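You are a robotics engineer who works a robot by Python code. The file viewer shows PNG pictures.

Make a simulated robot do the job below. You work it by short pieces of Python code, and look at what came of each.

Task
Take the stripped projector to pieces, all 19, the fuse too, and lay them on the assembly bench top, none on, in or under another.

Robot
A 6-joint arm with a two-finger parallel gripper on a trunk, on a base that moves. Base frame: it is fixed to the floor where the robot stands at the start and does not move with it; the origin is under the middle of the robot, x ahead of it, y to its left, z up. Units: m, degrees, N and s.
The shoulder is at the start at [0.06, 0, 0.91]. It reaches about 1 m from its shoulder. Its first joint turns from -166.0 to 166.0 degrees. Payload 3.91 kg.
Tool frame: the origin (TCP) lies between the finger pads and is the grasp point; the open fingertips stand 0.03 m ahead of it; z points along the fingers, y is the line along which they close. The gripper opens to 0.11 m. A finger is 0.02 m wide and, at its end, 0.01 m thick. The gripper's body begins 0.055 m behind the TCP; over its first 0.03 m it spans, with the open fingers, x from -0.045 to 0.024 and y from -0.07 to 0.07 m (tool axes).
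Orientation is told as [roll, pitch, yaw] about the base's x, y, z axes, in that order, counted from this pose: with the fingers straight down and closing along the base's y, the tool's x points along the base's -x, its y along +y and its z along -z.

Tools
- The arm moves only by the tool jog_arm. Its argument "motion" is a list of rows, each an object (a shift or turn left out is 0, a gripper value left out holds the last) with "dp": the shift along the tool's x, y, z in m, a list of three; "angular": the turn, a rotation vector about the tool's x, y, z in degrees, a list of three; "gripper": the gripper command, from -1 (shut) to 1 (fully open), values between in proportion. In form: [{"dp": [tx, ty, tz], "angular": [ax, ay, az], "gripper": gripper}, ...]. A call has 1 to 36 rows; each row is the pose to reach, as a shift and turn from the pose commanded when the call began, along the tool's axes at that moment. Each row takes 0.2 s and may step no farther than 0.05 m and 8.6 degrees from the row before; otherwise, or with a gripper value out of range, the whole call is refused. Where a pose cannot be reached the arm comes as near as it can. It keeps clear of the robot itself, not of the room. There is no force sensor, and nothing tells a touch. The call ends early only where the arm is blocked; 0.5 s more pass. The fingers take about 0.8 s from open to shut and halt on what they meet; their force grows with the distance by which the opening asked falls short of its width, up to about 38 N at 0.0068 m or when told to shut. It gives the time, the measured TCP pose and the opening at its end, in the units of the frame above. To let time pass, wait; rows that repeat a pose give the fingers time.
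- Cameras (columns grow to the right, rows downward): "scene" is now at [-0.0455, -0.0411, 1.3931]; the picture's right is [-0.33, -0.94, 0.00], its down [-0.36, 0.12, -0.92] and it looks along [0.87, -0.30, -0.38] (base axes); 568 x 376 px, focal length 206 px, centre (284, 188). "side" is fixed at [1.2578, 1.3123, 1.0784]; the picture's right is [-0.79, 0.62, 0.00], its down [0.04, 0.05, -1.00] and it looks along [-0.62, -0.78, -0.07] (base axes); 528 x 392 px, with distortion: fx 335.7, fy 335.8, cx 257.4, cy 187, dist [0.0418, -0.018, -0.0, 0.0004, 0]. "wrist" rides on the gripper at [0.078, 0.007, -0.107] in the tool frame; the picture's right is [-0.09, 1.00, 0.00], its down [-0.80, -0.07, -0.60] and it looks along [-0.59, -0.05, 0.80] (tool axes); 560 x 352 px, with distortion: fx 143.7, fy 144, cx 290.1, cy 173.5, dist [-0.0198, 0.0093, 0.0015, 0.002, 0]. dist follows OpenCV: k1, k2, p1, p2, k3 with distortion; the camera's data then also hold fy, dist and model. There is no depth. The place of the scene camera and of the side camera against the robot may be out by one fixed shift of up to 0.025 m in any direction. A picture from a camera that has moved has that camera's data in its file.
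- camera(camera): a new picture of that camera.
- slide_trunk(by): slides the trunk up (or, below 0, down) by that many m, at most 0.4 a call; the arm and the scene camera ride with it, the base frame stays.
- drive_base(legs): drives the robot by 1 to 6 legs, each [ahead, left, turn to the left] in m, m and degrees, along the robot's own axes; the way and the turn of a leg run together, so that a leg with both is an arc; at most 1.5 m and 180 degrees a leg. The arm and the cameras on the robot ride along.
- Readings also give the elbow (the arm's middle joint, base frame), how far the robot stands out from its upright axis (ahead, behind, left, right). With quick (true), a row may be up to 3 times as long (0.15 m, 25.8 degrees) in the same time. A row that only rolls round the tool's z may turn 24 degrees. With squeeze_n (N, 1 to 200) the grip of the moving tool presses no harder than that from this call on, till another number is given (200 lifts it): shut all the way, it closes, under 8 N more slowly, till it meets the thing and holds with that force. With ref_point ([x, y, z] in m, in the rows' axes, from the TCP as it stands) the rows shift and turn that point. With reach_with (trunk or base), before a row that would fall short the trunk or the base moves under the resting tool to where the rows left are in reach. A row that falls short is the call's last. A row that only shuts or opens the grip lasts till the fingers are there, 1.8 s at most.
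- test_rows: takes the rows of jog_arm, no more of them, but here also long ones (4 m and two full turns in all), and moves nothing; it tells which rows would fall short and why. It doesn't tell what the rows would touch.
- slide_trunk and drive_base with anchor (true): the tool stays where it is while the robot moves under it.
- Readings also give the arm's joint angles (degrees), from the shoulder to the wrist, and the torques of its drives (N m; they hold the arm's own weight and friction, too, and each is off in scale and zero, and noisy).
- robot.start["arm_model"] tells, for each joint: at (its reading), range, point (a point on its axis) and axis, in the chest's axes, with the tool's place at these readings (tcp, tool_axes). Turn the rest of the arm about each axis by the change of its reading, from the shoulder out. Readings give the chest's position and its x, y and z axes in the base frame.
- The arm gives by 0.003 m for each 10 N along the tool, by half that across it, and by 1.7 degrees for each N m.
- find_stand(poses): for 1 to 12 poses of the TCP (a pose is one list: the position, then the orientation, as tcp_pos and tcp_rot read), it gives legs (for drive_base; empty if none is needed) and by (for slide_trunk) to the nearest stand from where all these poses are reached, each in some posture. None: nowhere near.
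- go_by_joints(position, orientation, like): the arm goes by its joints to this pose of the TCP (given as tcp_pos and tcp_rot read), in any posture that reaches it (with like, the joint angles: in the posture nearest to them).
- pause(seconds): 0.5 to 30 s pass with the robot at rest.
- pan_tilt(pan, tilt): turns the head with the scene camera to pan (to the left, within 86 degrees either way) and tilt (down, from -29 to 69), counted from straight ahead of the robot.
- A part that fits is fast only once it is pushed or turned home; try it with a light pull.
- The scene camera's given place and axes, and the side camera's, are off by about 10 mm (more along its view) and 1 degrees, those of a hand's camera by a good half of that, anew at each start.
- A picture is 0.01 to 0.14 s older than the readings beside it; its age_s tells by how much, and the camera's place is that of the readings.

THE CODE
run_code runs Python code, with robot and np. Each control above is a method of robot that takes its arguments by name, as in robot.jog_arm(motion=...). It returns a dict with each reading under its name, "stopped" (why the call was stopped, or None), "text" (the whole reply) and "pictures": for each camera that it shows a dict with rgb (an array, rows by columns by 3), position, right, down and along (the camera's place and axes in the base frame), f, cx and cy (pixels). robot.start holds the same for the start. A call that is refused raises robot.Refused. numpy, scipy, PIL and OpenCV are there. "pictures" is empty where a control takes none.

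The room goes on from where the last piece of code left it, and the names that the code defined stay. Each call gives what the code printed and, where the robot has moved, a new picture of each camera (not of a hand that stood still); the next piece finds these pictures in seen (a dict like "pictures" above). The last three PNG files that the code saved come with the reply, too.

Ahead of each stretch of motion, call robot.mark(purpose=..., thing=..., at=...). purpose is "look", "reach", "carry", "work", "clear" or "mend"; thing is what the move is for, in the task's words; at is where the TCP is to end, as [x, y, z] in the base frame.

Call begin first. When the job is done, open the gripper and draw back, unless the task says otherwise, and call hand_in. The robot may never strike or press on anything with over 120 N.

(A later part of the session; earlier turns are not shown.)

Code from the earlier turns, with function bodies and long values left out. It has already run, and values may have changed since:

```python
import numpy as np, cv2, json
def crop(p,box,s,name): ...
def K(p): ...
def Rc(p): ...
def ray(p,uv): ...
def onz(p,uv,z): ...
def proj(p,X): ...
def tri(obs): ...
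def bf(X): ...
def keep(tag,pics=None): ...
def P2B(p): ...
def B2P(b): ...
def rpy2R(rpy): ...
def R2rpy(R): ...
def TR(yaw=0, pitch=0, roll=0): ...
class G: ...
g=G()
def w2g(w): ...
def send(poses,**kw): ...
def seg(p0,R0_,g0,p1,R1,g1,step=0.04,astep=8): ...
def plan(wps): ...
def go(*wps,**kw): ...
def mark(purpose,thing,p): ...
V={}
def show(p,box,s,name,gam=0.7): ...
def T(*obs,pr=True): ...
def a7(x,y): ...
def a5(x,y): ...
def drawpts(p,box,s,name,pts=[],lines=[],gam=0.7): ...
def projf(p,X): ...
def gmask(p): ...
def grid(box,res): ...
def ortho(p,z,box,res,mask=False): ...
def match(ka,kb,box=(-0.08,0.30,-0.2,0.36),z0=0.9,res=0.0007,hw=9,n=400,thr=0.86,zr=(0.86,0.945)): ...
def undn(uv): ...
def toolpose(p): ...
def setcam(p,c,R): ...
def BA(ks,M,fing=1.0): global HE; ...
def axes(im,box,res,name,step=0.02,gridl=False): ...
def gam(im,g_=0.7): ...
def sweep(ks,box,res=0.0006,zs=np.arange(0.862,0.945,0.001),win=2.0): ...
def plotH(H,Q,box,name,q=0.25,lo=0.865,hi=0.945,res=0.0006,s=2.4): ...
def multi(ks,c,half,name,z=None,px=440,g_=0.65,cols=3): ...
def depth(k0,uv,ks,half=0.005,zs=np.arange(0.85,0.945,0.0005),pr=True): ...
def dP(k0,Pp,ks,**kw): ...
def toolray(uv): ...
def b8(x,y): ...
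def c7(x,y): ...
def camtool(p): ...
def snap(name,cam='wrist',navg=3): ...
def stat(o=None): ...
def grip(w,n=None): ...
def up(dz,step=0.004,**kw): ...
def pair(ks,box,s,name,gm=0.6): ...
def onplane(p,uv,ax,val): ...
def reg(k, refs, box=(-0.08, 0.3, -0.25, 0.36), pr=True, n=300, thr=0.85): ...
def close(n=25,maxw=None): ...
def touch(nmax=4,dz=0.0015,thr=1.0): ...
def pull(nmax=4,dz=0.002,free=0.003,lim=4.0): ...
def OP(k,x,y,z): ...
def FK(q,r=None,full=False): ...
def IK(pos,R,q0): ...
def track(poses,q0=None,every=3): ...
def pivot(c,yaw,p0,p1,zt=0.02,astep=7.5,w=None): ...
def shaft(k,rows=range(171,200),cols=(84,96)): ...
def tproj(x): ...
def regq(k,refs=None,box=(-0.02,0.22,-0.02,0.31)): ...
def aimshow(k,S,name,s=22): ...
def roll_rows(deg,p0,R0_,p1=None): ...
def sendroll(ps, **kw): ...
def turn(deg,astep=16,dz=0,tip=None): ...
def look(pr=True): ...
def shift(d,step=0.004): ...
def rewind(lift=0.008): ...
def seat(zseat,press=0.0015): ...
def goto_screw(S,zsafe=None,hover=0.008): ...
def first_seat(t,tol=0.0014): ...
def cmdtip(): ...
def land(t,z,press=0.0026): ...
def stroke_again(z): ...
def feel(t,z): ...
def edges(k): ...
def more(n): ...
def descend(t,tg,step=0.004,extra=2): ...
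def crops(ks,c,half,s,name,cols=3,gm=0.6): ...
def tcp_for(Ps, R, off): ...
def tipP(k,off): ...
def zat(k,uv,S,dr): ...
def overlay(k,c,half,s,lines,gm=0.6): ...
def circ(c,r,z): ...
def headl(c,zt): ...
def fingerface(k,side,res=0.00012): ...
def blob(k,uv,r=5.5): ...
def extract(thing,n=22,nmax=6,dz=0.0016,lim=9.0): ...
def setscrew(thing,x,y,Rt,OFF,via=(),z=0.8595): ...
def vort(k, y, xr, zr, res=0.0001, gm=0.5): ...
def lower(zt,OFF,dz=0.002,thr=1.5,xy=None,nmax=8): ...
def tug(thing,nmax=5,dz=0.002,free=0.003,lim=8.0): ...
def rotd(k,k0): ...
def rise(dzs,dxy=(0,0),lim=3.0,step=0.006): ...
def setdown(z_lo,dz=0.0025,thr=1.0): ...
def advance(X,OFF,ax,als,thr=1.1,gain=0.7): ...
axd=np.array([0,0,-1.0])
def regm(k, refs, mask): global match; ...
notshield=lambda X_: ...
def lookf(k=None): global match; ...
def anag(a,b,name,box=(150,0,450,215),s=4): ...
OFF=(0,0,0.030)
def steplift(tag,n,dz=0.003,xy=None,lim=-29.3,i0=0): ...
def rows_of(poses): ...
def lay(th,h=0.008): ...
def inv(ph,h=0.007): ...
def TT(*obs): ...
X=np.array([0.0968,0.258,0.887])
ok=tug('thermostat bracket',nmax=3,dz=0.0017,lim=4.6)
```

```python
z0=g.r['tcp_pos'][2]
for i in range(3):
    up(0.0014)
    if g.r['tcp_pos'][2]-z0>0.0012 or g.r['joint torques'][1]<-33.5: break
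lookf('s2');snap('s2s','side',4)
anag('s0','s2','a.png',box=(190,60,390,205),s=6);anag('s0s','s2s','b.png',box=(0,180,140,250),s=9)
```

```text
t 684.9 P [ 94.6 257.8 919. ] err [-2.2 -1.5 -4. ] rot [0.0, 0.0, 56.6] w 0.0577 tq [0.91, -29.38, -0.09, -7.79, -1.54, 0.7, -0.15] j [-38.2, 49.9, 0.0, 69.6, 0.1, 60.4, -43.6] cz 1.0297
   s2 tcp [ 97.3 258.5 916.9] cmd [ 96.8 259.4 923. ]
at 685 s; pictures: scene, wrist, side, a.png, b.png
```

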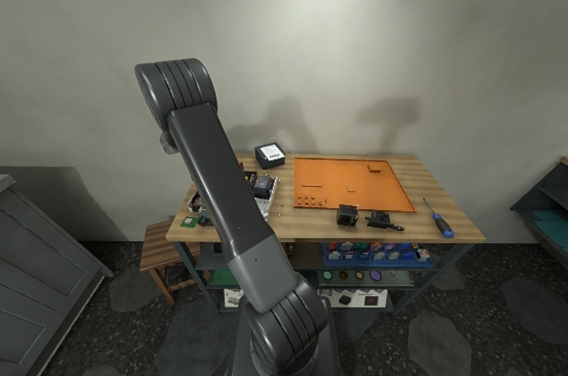

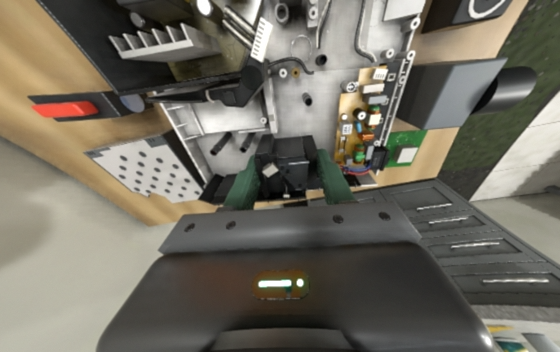

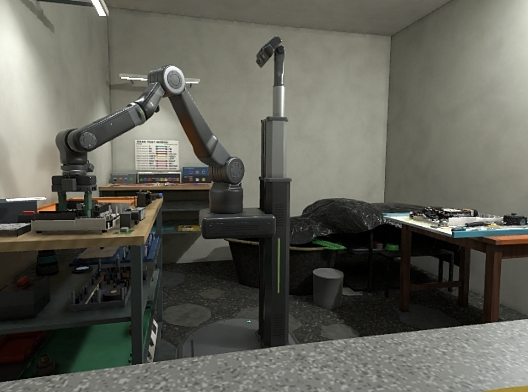

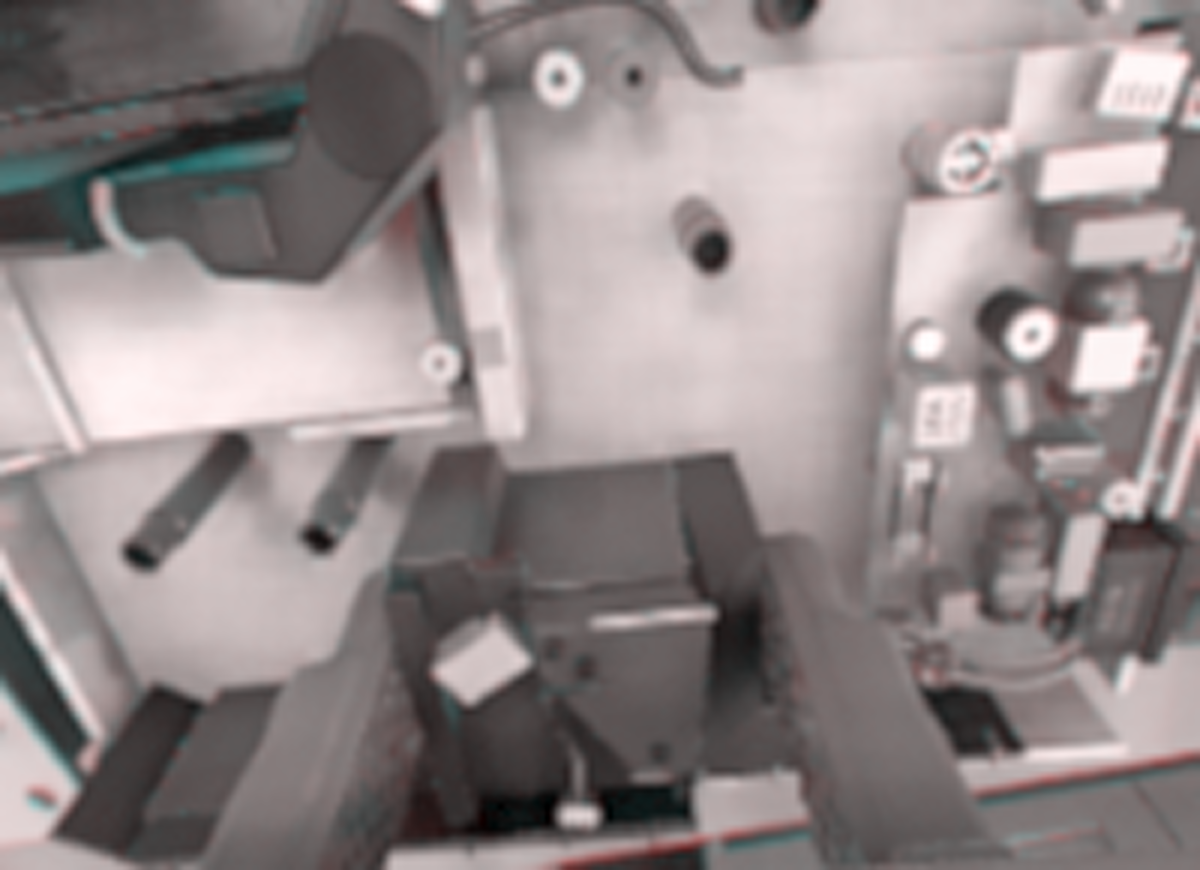

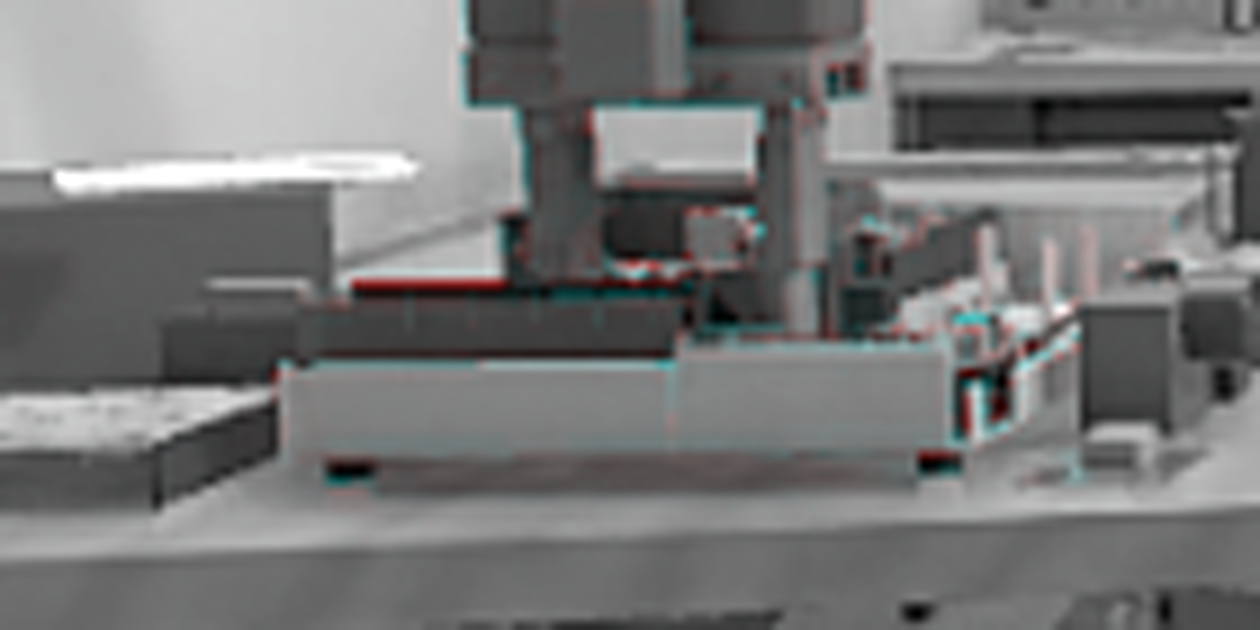

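```python
mark('clear','thermostat bracket',(0.097,0.258,0.975))
go({'p':B2P(g.pos)+[0,0,-0.0052],'step':0.002})
grip(0.068,200)
go({'p':B2P(g.pos)+[0,0,0.035],'step':0.018},{'p':(0.110,0.245,0.985)})
lookf('s3')
mark('reach','power board',(0.165,0.130,0.975))
go({'p':(0.150,0.200,0.990),'w':0.055});lookf('s4')
show(V['s3'],(130,0,400,200),4.5,'a.png',gam=0.5);show(V['s4'],(190,0,400,200),5.5,'b.png',gam=0.45)
```

```text
t 685.6 P [ 94.1 258.5 917.1] err [-2.7 -0.9 -0.7] rot [0.1, 0.3, 56.5] w 0.0577 tq [1.49, -23.89, -0.03, -5.63, -1.0, 0.35, -0.25] j [-38.2, 50.3, 0.0, 69.1, -0.1, 60.8, -43.4] cz 1.0311
t 686.4 P [ 95.  258.3 915.6] err [-1.8 -1.  -2.2] rot [0.2, 0.0, 56.5] w 0.0679 tq [-0.05, -25.46, 0.05, -6.41, -0.65, -0.04, -0.29] j [-38.0, 50.3, 0.0, 69.2, 0.3, 60.5, -43.8] cz 1.0309
t 687.5 P [110.1 240.7 984.7] err [ 0.1 -4.3 -0.3] rot [0.3, -0.1, 56.5] w 0.0679 tq [-1.07, -24.53, -0.07, -7.37, -0.85, 0.07, -0.2] j [-35.8, 45.3, 0.0, 65.9, 0.4, 68.9, -46.0] cz 1.0309
   s3 tcp [112.5 240.3 984.9] cmd [110. 245. 985.]
t 688.4 P [147.  194.9 991.4] err [-3.  -5.1  1.4] rot [0.1, 0.0, 56.5] w 0.0548 tq [-0.69, -24.05, -0.15, -6.96, -0.84, 0.01, -0.2] j [-30.2, 45.3, 0.0, 64.5, 0.2, 70.0, -51.6] cz 1.0309
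   s4 tcp [149.6 195.7 991.9] cmd [150. 200. 990.]
at 688 s; pictures: scene, wrist, side, a.png, b.png
```

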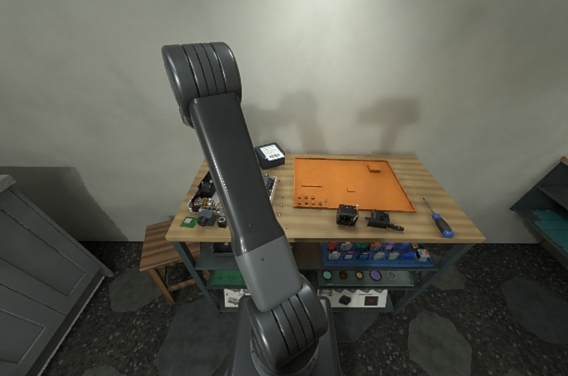

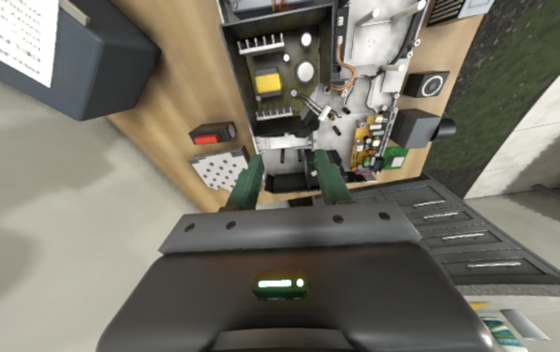

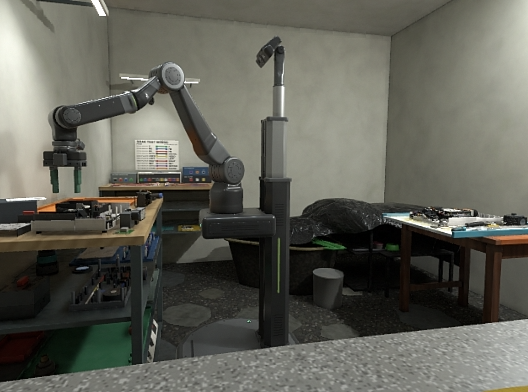

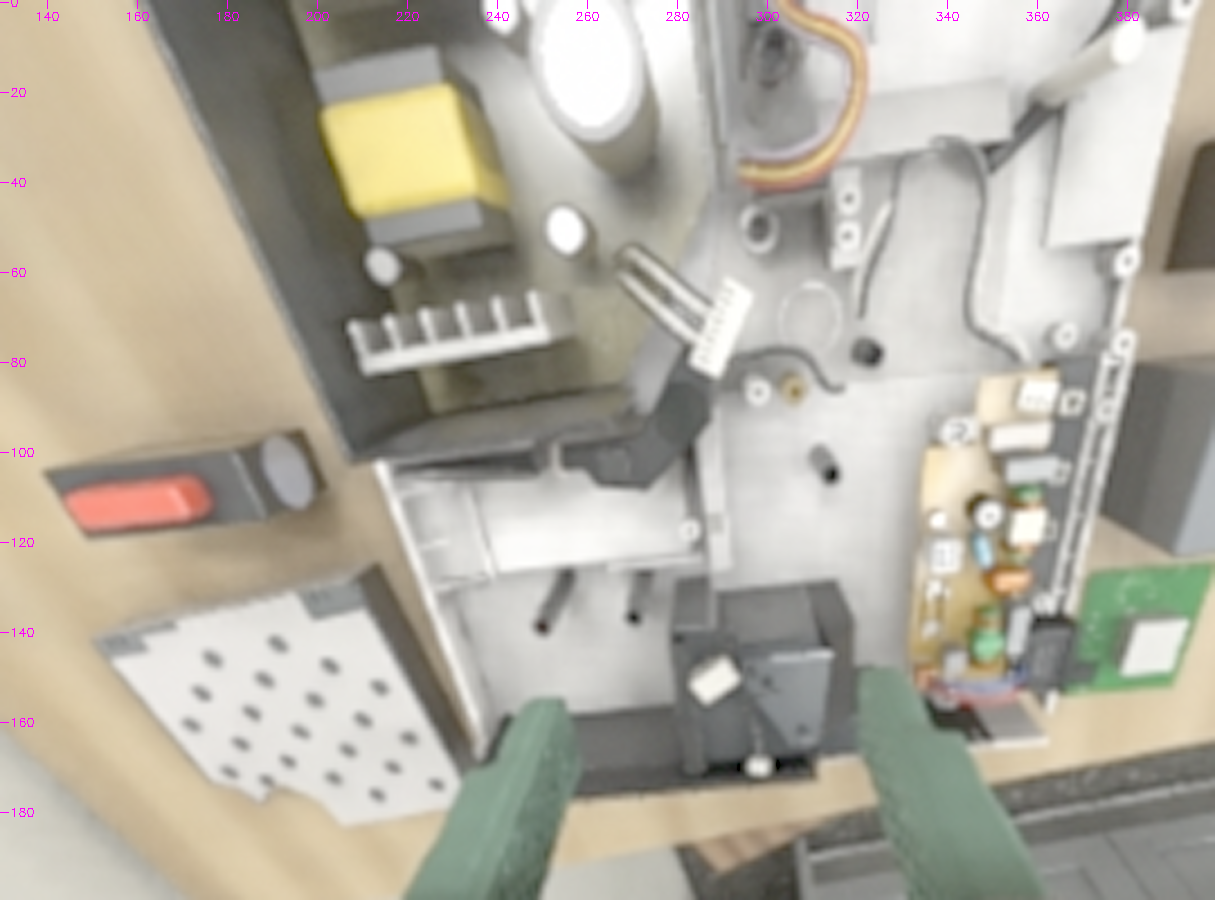

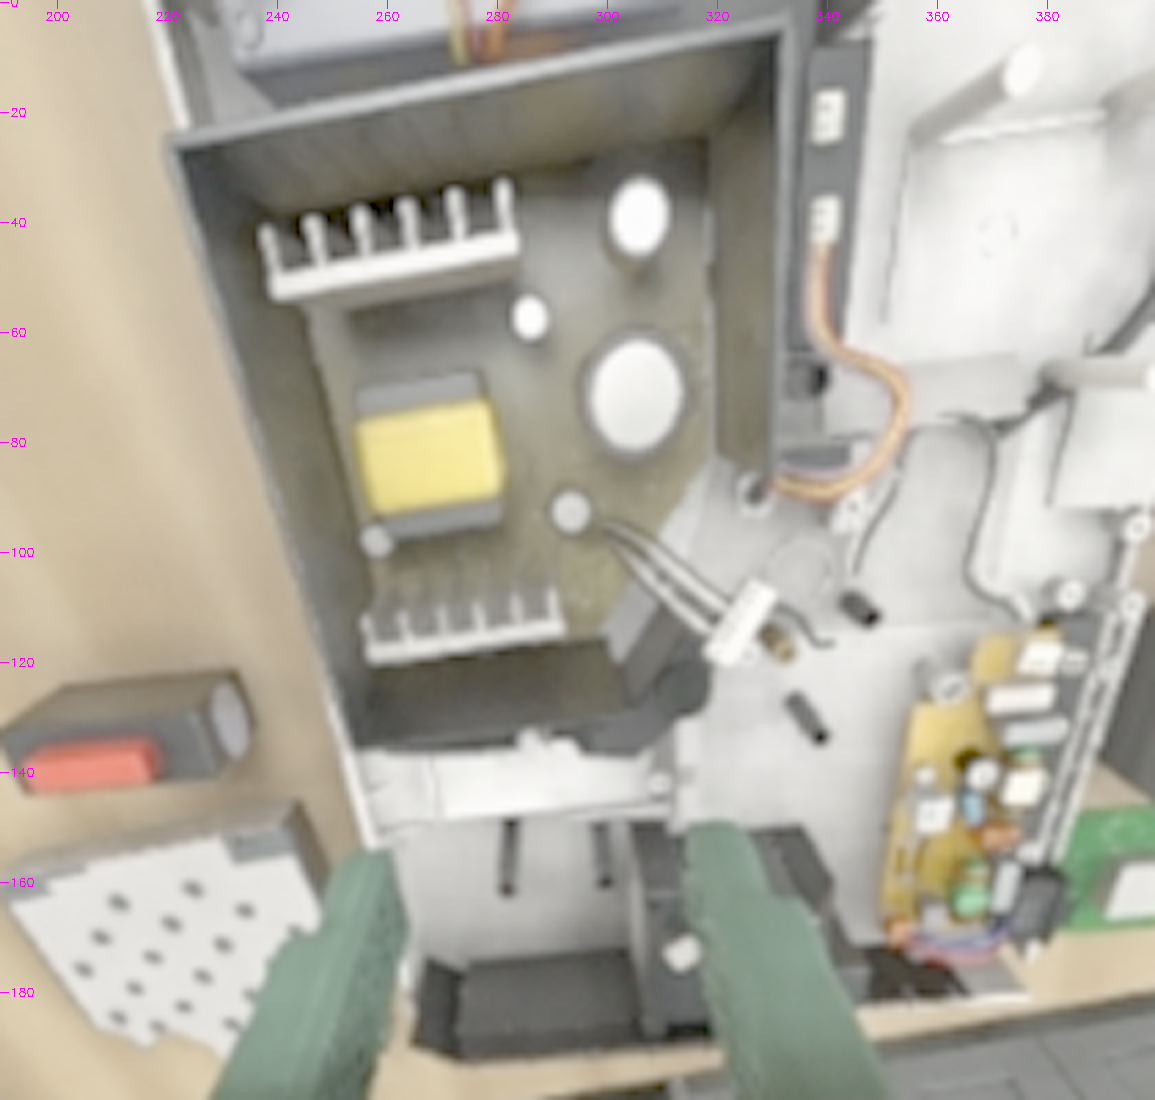

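```python
print('bigcap');TT(('s3',(260,8)),('s4',(305,71.5)))
print('cap3');TT(('s3',(255,50.5)),('s4',(293.3,92.5)))
print('cap4');TT(('s3',(214.5,58.5)),('s4',(258,98)))
print('xf');TT(('s3',(218,33)),('s4',(267.5,83)))
print('hs2');TT(('s3',(210,82)),('s4',(256.7,119.5)));TT(('s3',(251,75)),('s4',(292,114.5)))
print('conn');TT(('s3',(290,72)),('s4',(324.3,112.5)))
print('wall');TT(('s3',(207,102)),('s4',(253,135.5)))
multi(['s4','p1','r1'],(0.148,0.128,0.914),(0.065,0.062),'a.png',g_=0.5)
multi(['s4','p1','r1'],(0.148,0.128,0.930),(0.065,0.062),'b.png',g_=0.5)
multi(['s4','s3','r1'],(0.148,0.128,0.875),(0.065,0.062),'c.png',g_=0.5)
```

```text
bigcap
[124.1 120.1 917.9] [[-0.9, 1.4], [0.9, -0.9]]
cap3
[138.2 142.3 890.6] [[0.0, -0.0], [-0.0, 0.0]]
cap4
[184.6 144.4 888.7] [[-0.0, 0.0], [0.0, -0.0]]
xf
[166.9 128.  905.5] [[0.1, -0.1], [-0.1, 0.1]]
hs2
[186.  164.2 915.4] [[0.1, -0.1], [-0.1, 0.1]]
[142.1 162.6 915.8] [[0.2, -0.3], [-0.2, 0.2]]
conn
[102.8 164.1 914.5] [[0.1, -0.1], [-0.1, 0.1]]
wall
[193.3 181.2 923. ] [[0.1, -0.1], [-0.0, 0.1]]
at 688 s; pictures: a.png, b.png, c.png
```

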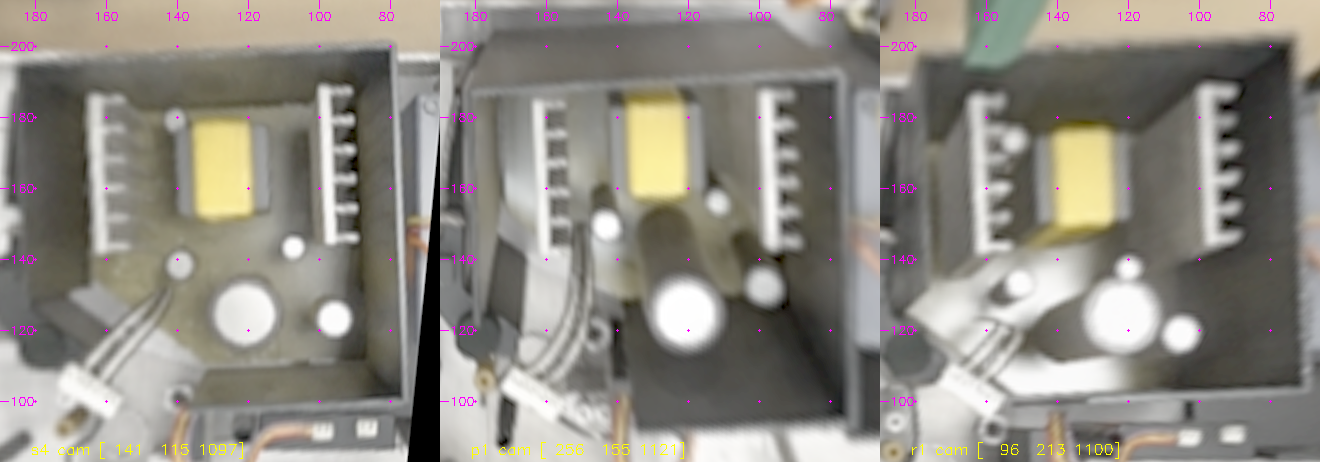

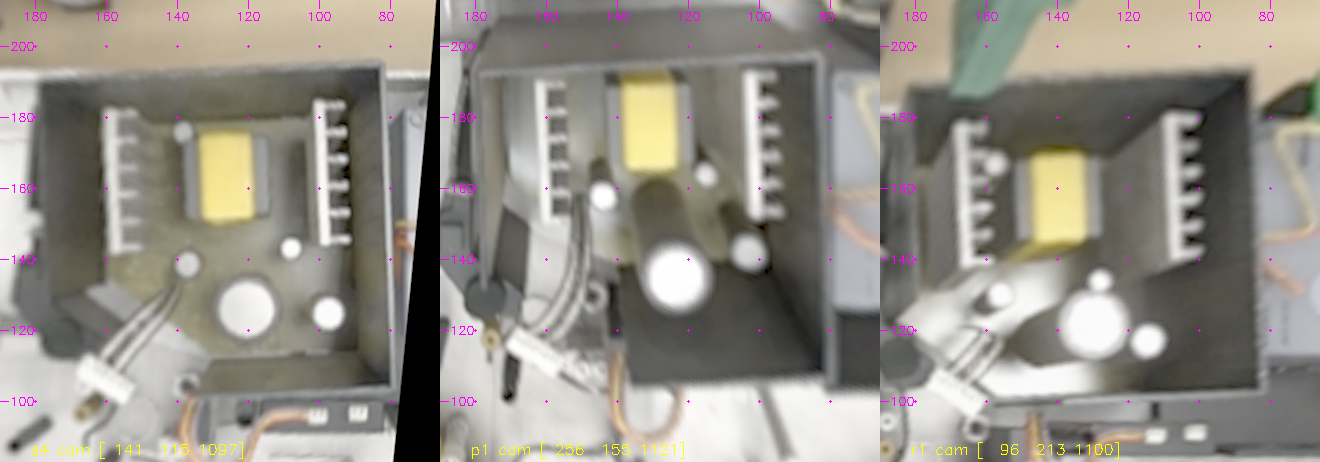

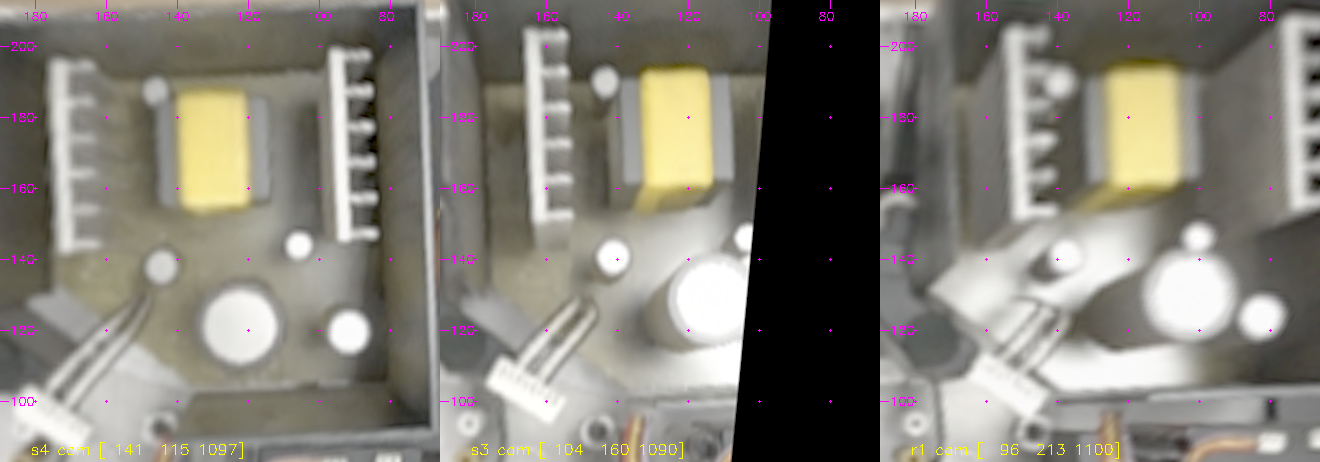

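```python
X=np.array([0.1255,0.1210,0.9025]);mark('reach','power board',X+[0,0,0.03])
REF2=['r1','s4','s3','r2','t215'];g.mask=lambda P_: True
go({'p':(0.136,0.155,0.985),'R':TR(45),'w':0.04},{'p':(0.1255,0.123,0.970),'R':TR(0),'w':0.028});lookf()
show(V[g.k],(220,70,360,210),7,'a.png',gam=0.5)
```

```text
t 691.1 P [121.8 123.2 967.5] err [-3.7  0.2 -2.5] rot [-0.3, 0.1, -34.0] w 0.0277 tq [-1.04, -22.19, -0.1, -6.8, -0.75, -0.03, -0.29] j [-25.9, 40.6, 0.0, 78.0, -0.2, 61.5, 34.7] cz 1.03
   t224 tcp [123.9 122.8 967.2] cmd [125.5 123.  970. ]
at 691 s; pictures: scene, wrist, side, a.png
```

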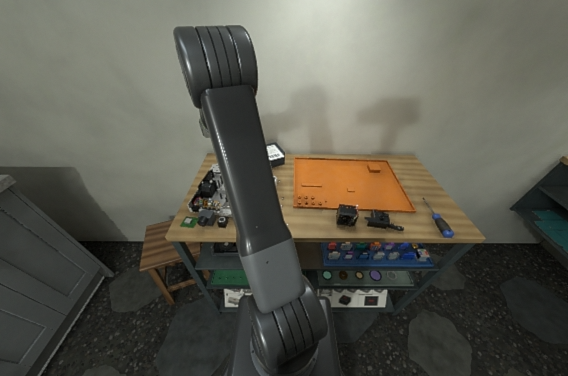

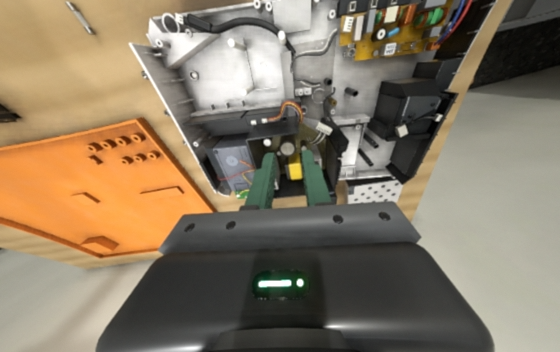

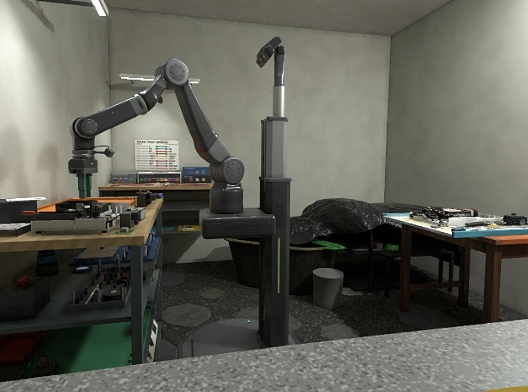

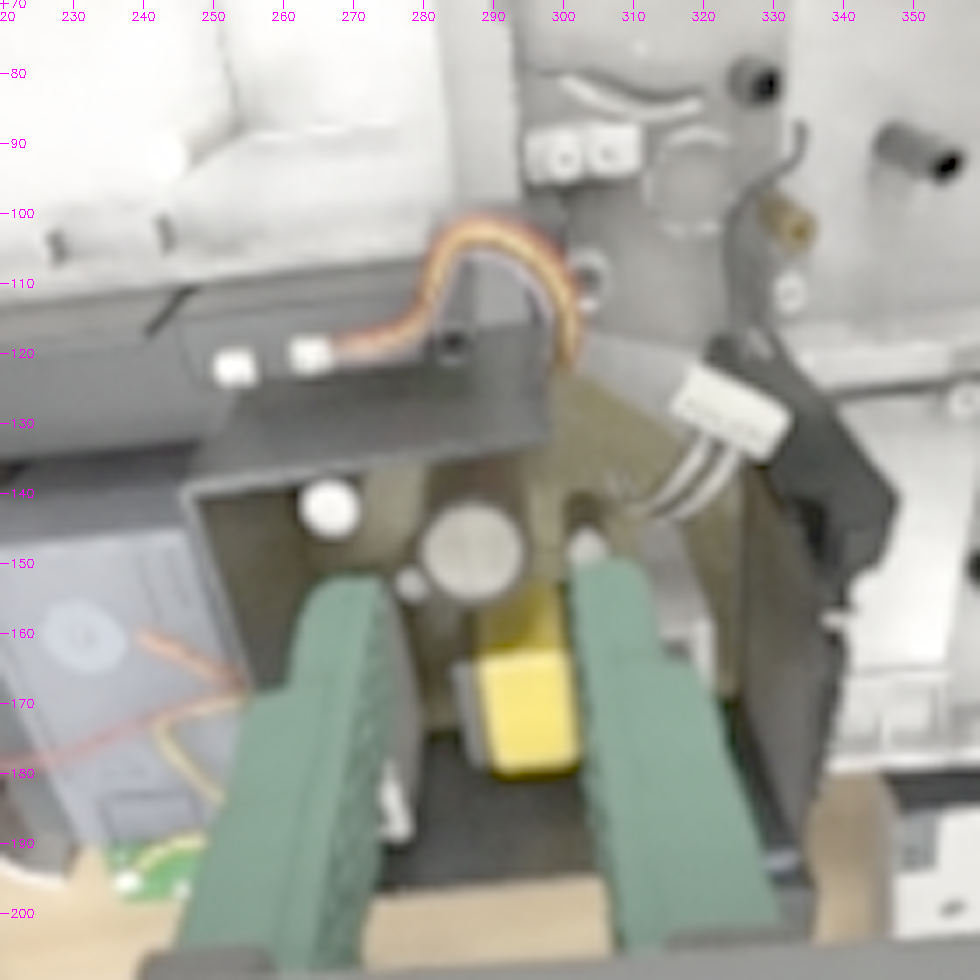

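```python
c=TT(('s4',(305,71.5)),(g.k,(287,148.3)));c2=TT(('s4',(305.7,38.7)),(g.k,(266.7,142)))
X=np.array([c[0]+0.002,c[1],max(0.9025,c2[2]+0.002)])
ok=advance(X,OFF,axd,[-0.018,-0.010,-0.004,0.0]);print(ok)
show(V[g.k],(220,70,360,210),7,'a.png',gam=0.5)
```

```text
[124.5 121.  911.6] [[0.0, -0.0], [0.0, 0.0]]
[121.4  93.5 893.7] [[-0.0, 0.2], [-0.1, -0.0]]
t 692.4 P [124.8 121.  952.9] err [-1.9 -0.9 -0.4] rot [-0.2, 0.0, -33.5] w 0.0277 tq [-0.23, -22.14, -0.11, -6.44, -0.75, -0.07, -0.31] j [-25.6, 41.9, 0.0, 78.5, -0.2, 59.7, 34.1] cz 1.03
   t225 tcp [126.2 120.6 952.2] cmd [126.7 121.9 953.3]
   lat [-0.2 -0.5  0. ] along -19.7
t 693.3 P [125.  121.4 943.9] err [-1.8 -0.8  0.2] rot [-0.2, 0.0, -33.5] w 0.0277 tq [-1.04, -22.21, -0.19, -6.32, -0.69, -0.11, -0.23] j [-25.6, 42.7, 0.0, 78.9, -0.2, 58.5, 34.2] cz 1.03
   t226 tcp [126.2 121.1 942.4] cmd [126.9 122.2 943.7]
   lat [-0.3 -0.   0. ] along -9.9
t 694.0 P [126.3 120.7 937. ] err [-0.7 -1.5 -0.7] rot [-0.2, 0.0, -33.5] w 0.0277 tq [-0.22, -21.92, -0.06, -5.97, -0.7, -0.07, -0.27] j [-25.5, 43.2, 0.0, 79.0, -0.2, 57.7, 34.1] cz 1.03
   t227 tcp [127.1 120.6 936.6] cmd [127.1 122.2 937.7]
   lat [ 0.6 -0.5  0. ] along -4.1
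t 694.9 P [125.1 119.4 932.3] err [-1.5 -3.1 -1.3] rot [-0.2, 0.0, -33.5] w 0.0277 tq [-0.25, -22.24, -0.29, -6.09, -0.67, -0.09, -0.31] j [-25.5, 43.6, 0.0, 79.2, -0.2, 57.2, 34.1] cz 1.03
   t228 tcp [126.9 120.2 932.8] cmd [126.7 122.5 933.6]
   lat [ 0.4 -0.9  0. ] along -0.3
True
at 695 s; pictures: scene, wrist, side, a.png
```

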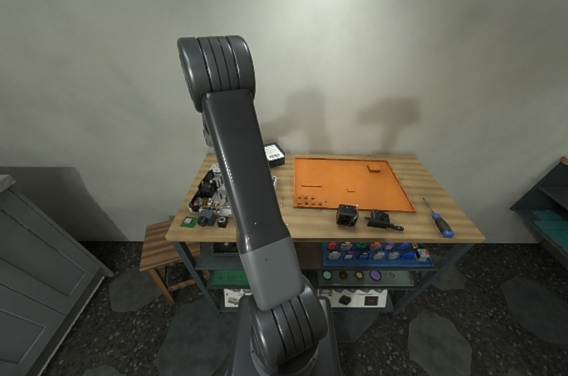

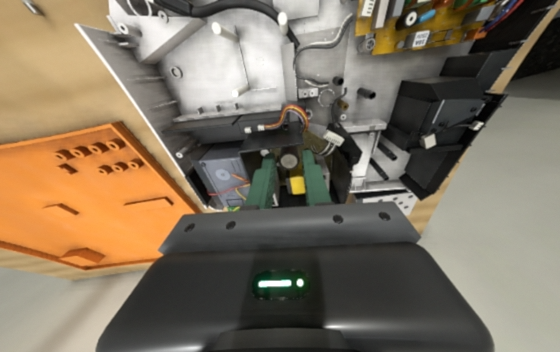

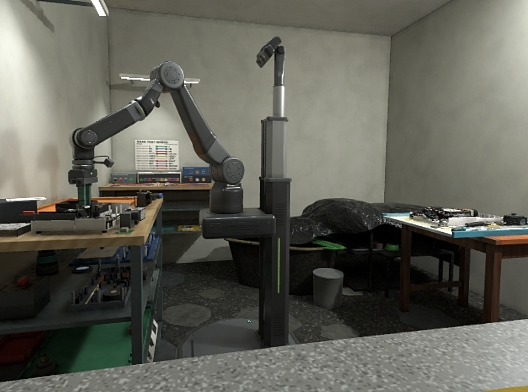

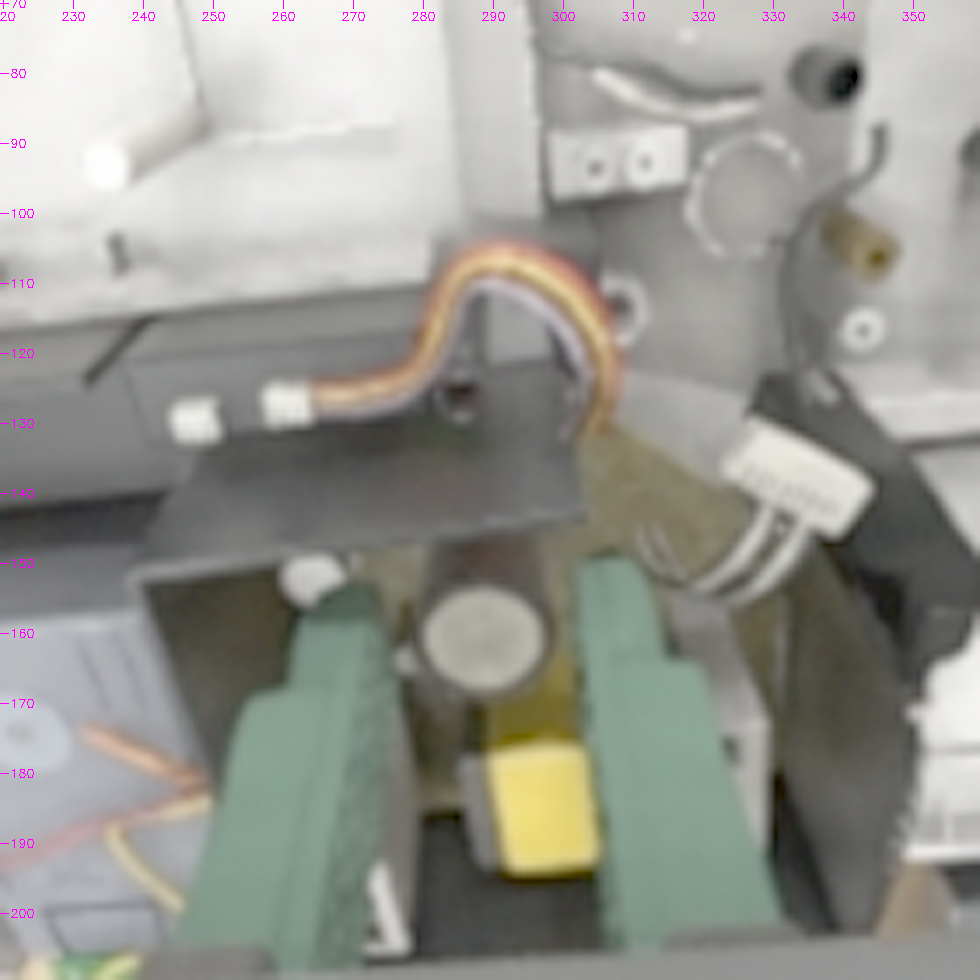

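```python
X[2]=0.8968
ok=advance(X,OFF,axd,[0.0]);print(ok)
close(200);lookf('u0');snap('u0s','side',4)
ok=tug('power board',nmax=3,dz=0.0017,lim=4.4);print(ok)
lookf('u1');snap('u1s','side',4)
anag('u0','u1','a.png',box=(190,60,390,205),s=6);anag('u0s','u1s','b.png',box=(0,180,140,250),s=9)
```

```text
t 695.7 P [124.1 122.3 925.7] err [-2.3 -0.9 -1.9] rot [-0.2, 0.0, -33.5] w 0.0277 tq [-0.63, -22.22, -0.05, -6.03, -0.63, -0.09, -0.25] j [-25.7, 44.1, 0.0, 79.5, -0.2, 56.5, 34.3] cz 1.03
   t229 tcp [126.2 121.9 926.7] cmd [126.4 123.1 927.6]
   lat [-0.3  0.7  0. ] along 0.1
True
t 696.4 P [124.  121.6 925.7] err [-2.4 -1.5 -1.9] rot [-0.3, 0.1, -33.5] w 0.0216 tq [-1.01, -22.54, -0.13, -6.8, -0.56, -0.2, -0.22] j [-25.6, 44.1, 0.0, 79.5, -0.2, 56.6, 34.3] cz 1.03
   u0 tcp [126.  121.  926.4] cmd [126.4 123.1 927.6]
t 696.8 P [124.  121.6 925.7] err [-2.4 -1.5 -3.6] rot [-0.3, 0.1, -33.5] w 0.0216 tq [-2.05, -25.93, -0.06, -7.71, -0.61, -0.02, -0.23] j [-25.7, 44.0, 0.0, 79.5, -0.2, 56.5, 34.3] cz 1.0299
t 697.2 P [124.  121.6 925.7] err [-2.4 -1.5 -5.3] rot [-0.3, 0.1, -33.5] w 0.0216 tq [-2.11, -28.79, -0.23, -9.04, -0.84, -0.07, -0.17] j [-25.7, 44.0, 0.0, 79.6, -0.2, 56.5, 34.3] cz 1.0299
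holds
False
   u1 tcp [125.9 121.  926.4] cmd [126.4 123.1 931. ]
at 697 s; pictures: scene, wrist, side, a.png, b.png
```

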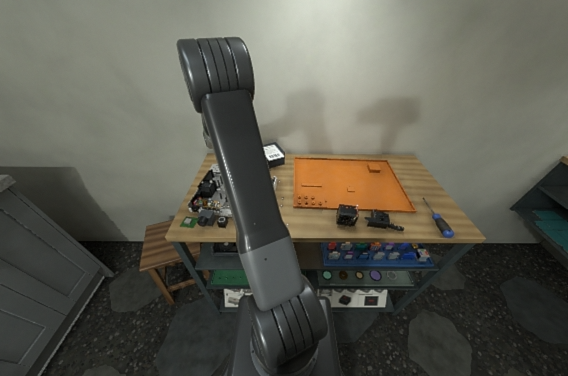

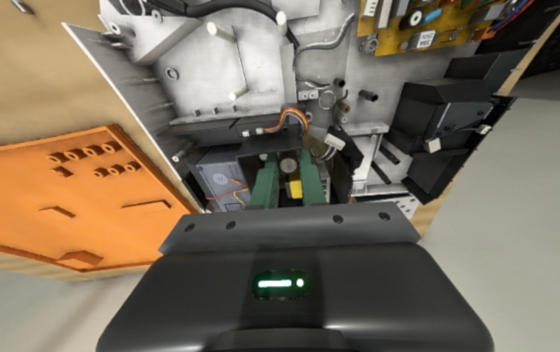

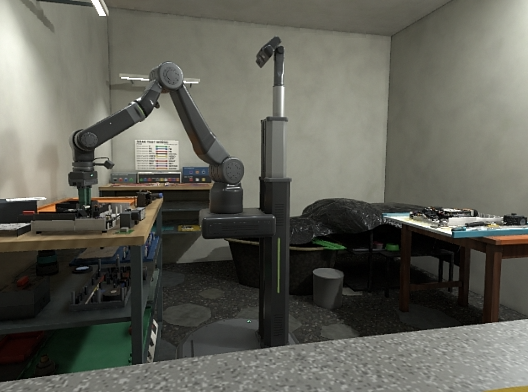

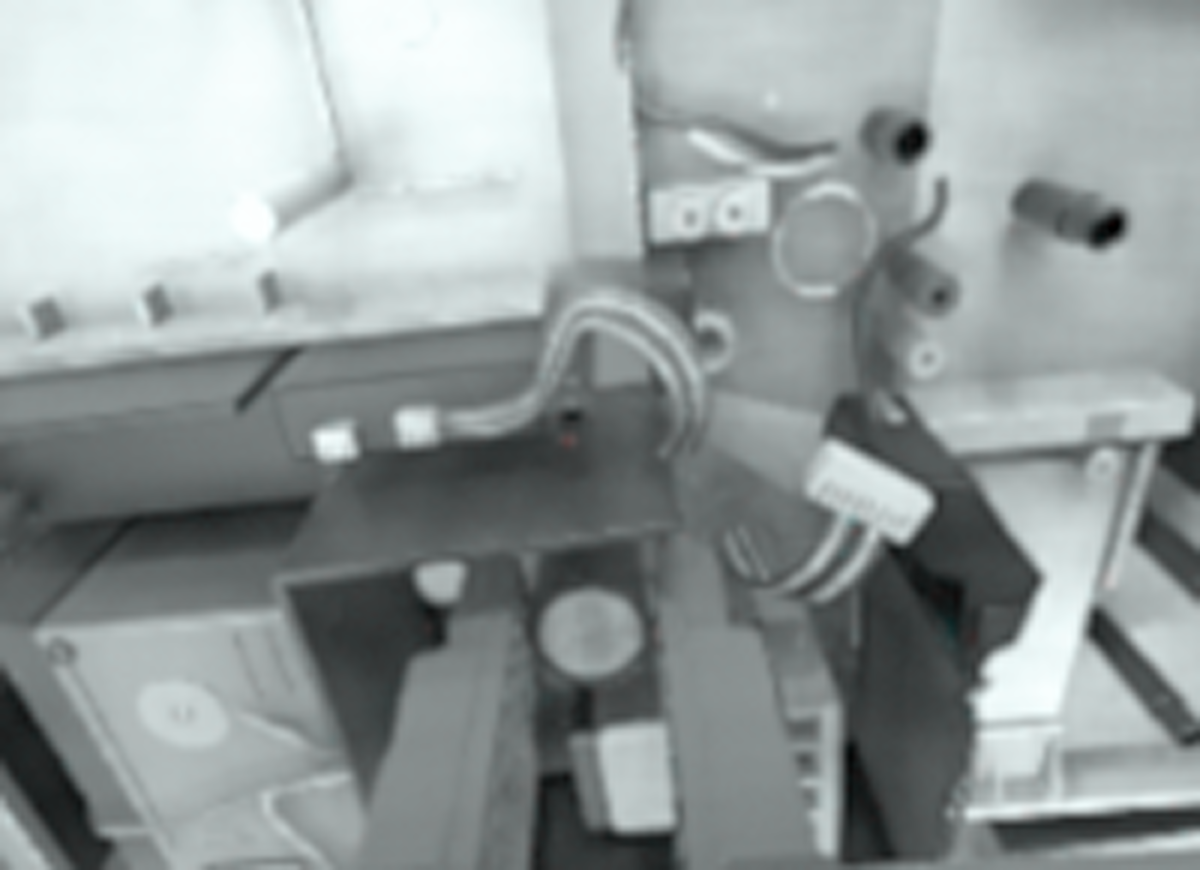

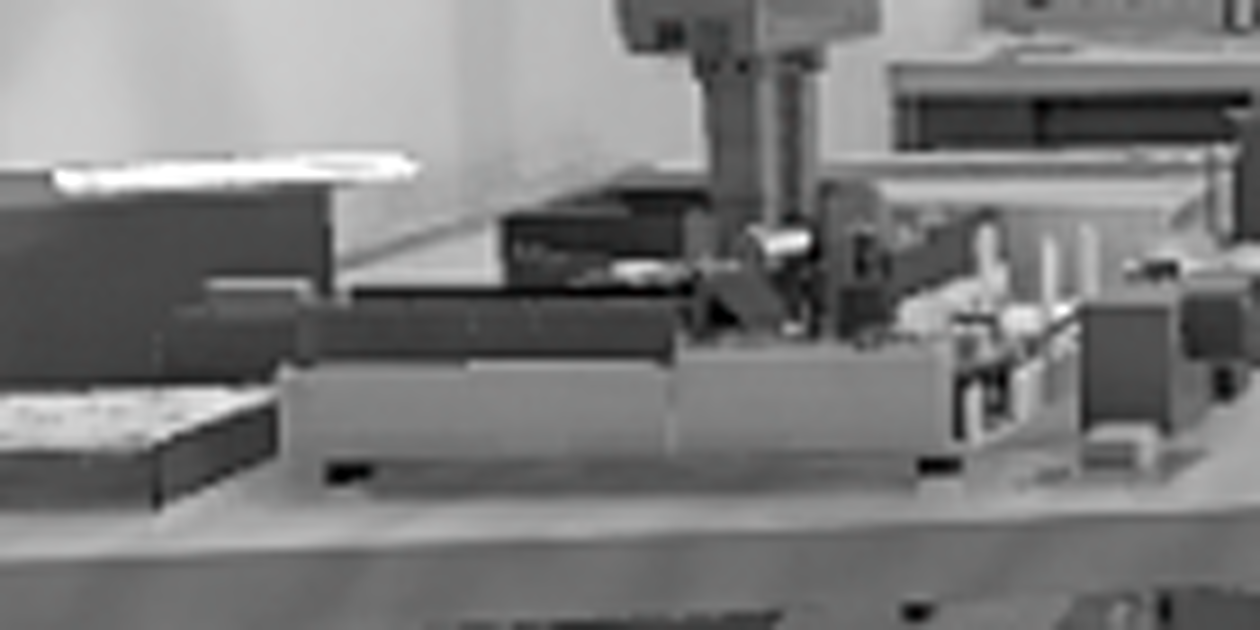

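```python
z0=g.r['tcp_pos'][2]
for i in range(3):
    up(0.0013)
    if g.r['tcp_pos'][2]-z0>0.001 or g.r['joint torques'][1]<-33.0: break
lookf('u2');snap('u2s','side',4)
anag('u0','u2','a.png',box=(190,60,390,205),s=6);anag('u0s','u2s','b.png',box=(0,180,140,250),s=9)
```

```text
t 697.8 P [124.7 121.4 926.9] err [-1.6 -1.7 -5.4] rot [-0.4, 0.0, -33.6] w 0.0216 tq [-0.68, -30.88, -0.24, -10.66, -1.67, 0.07, -0.19] j [-25.7, 43.9, 0.0, 79.5, -0.4, 56.7, 34.3] cz 1.03
   u2 tcp [126.  121.1 926.7] cmd [126.4 123.1 932.3]
at 698 s; pictures: scene, wrist, side, a.png, b.png
```

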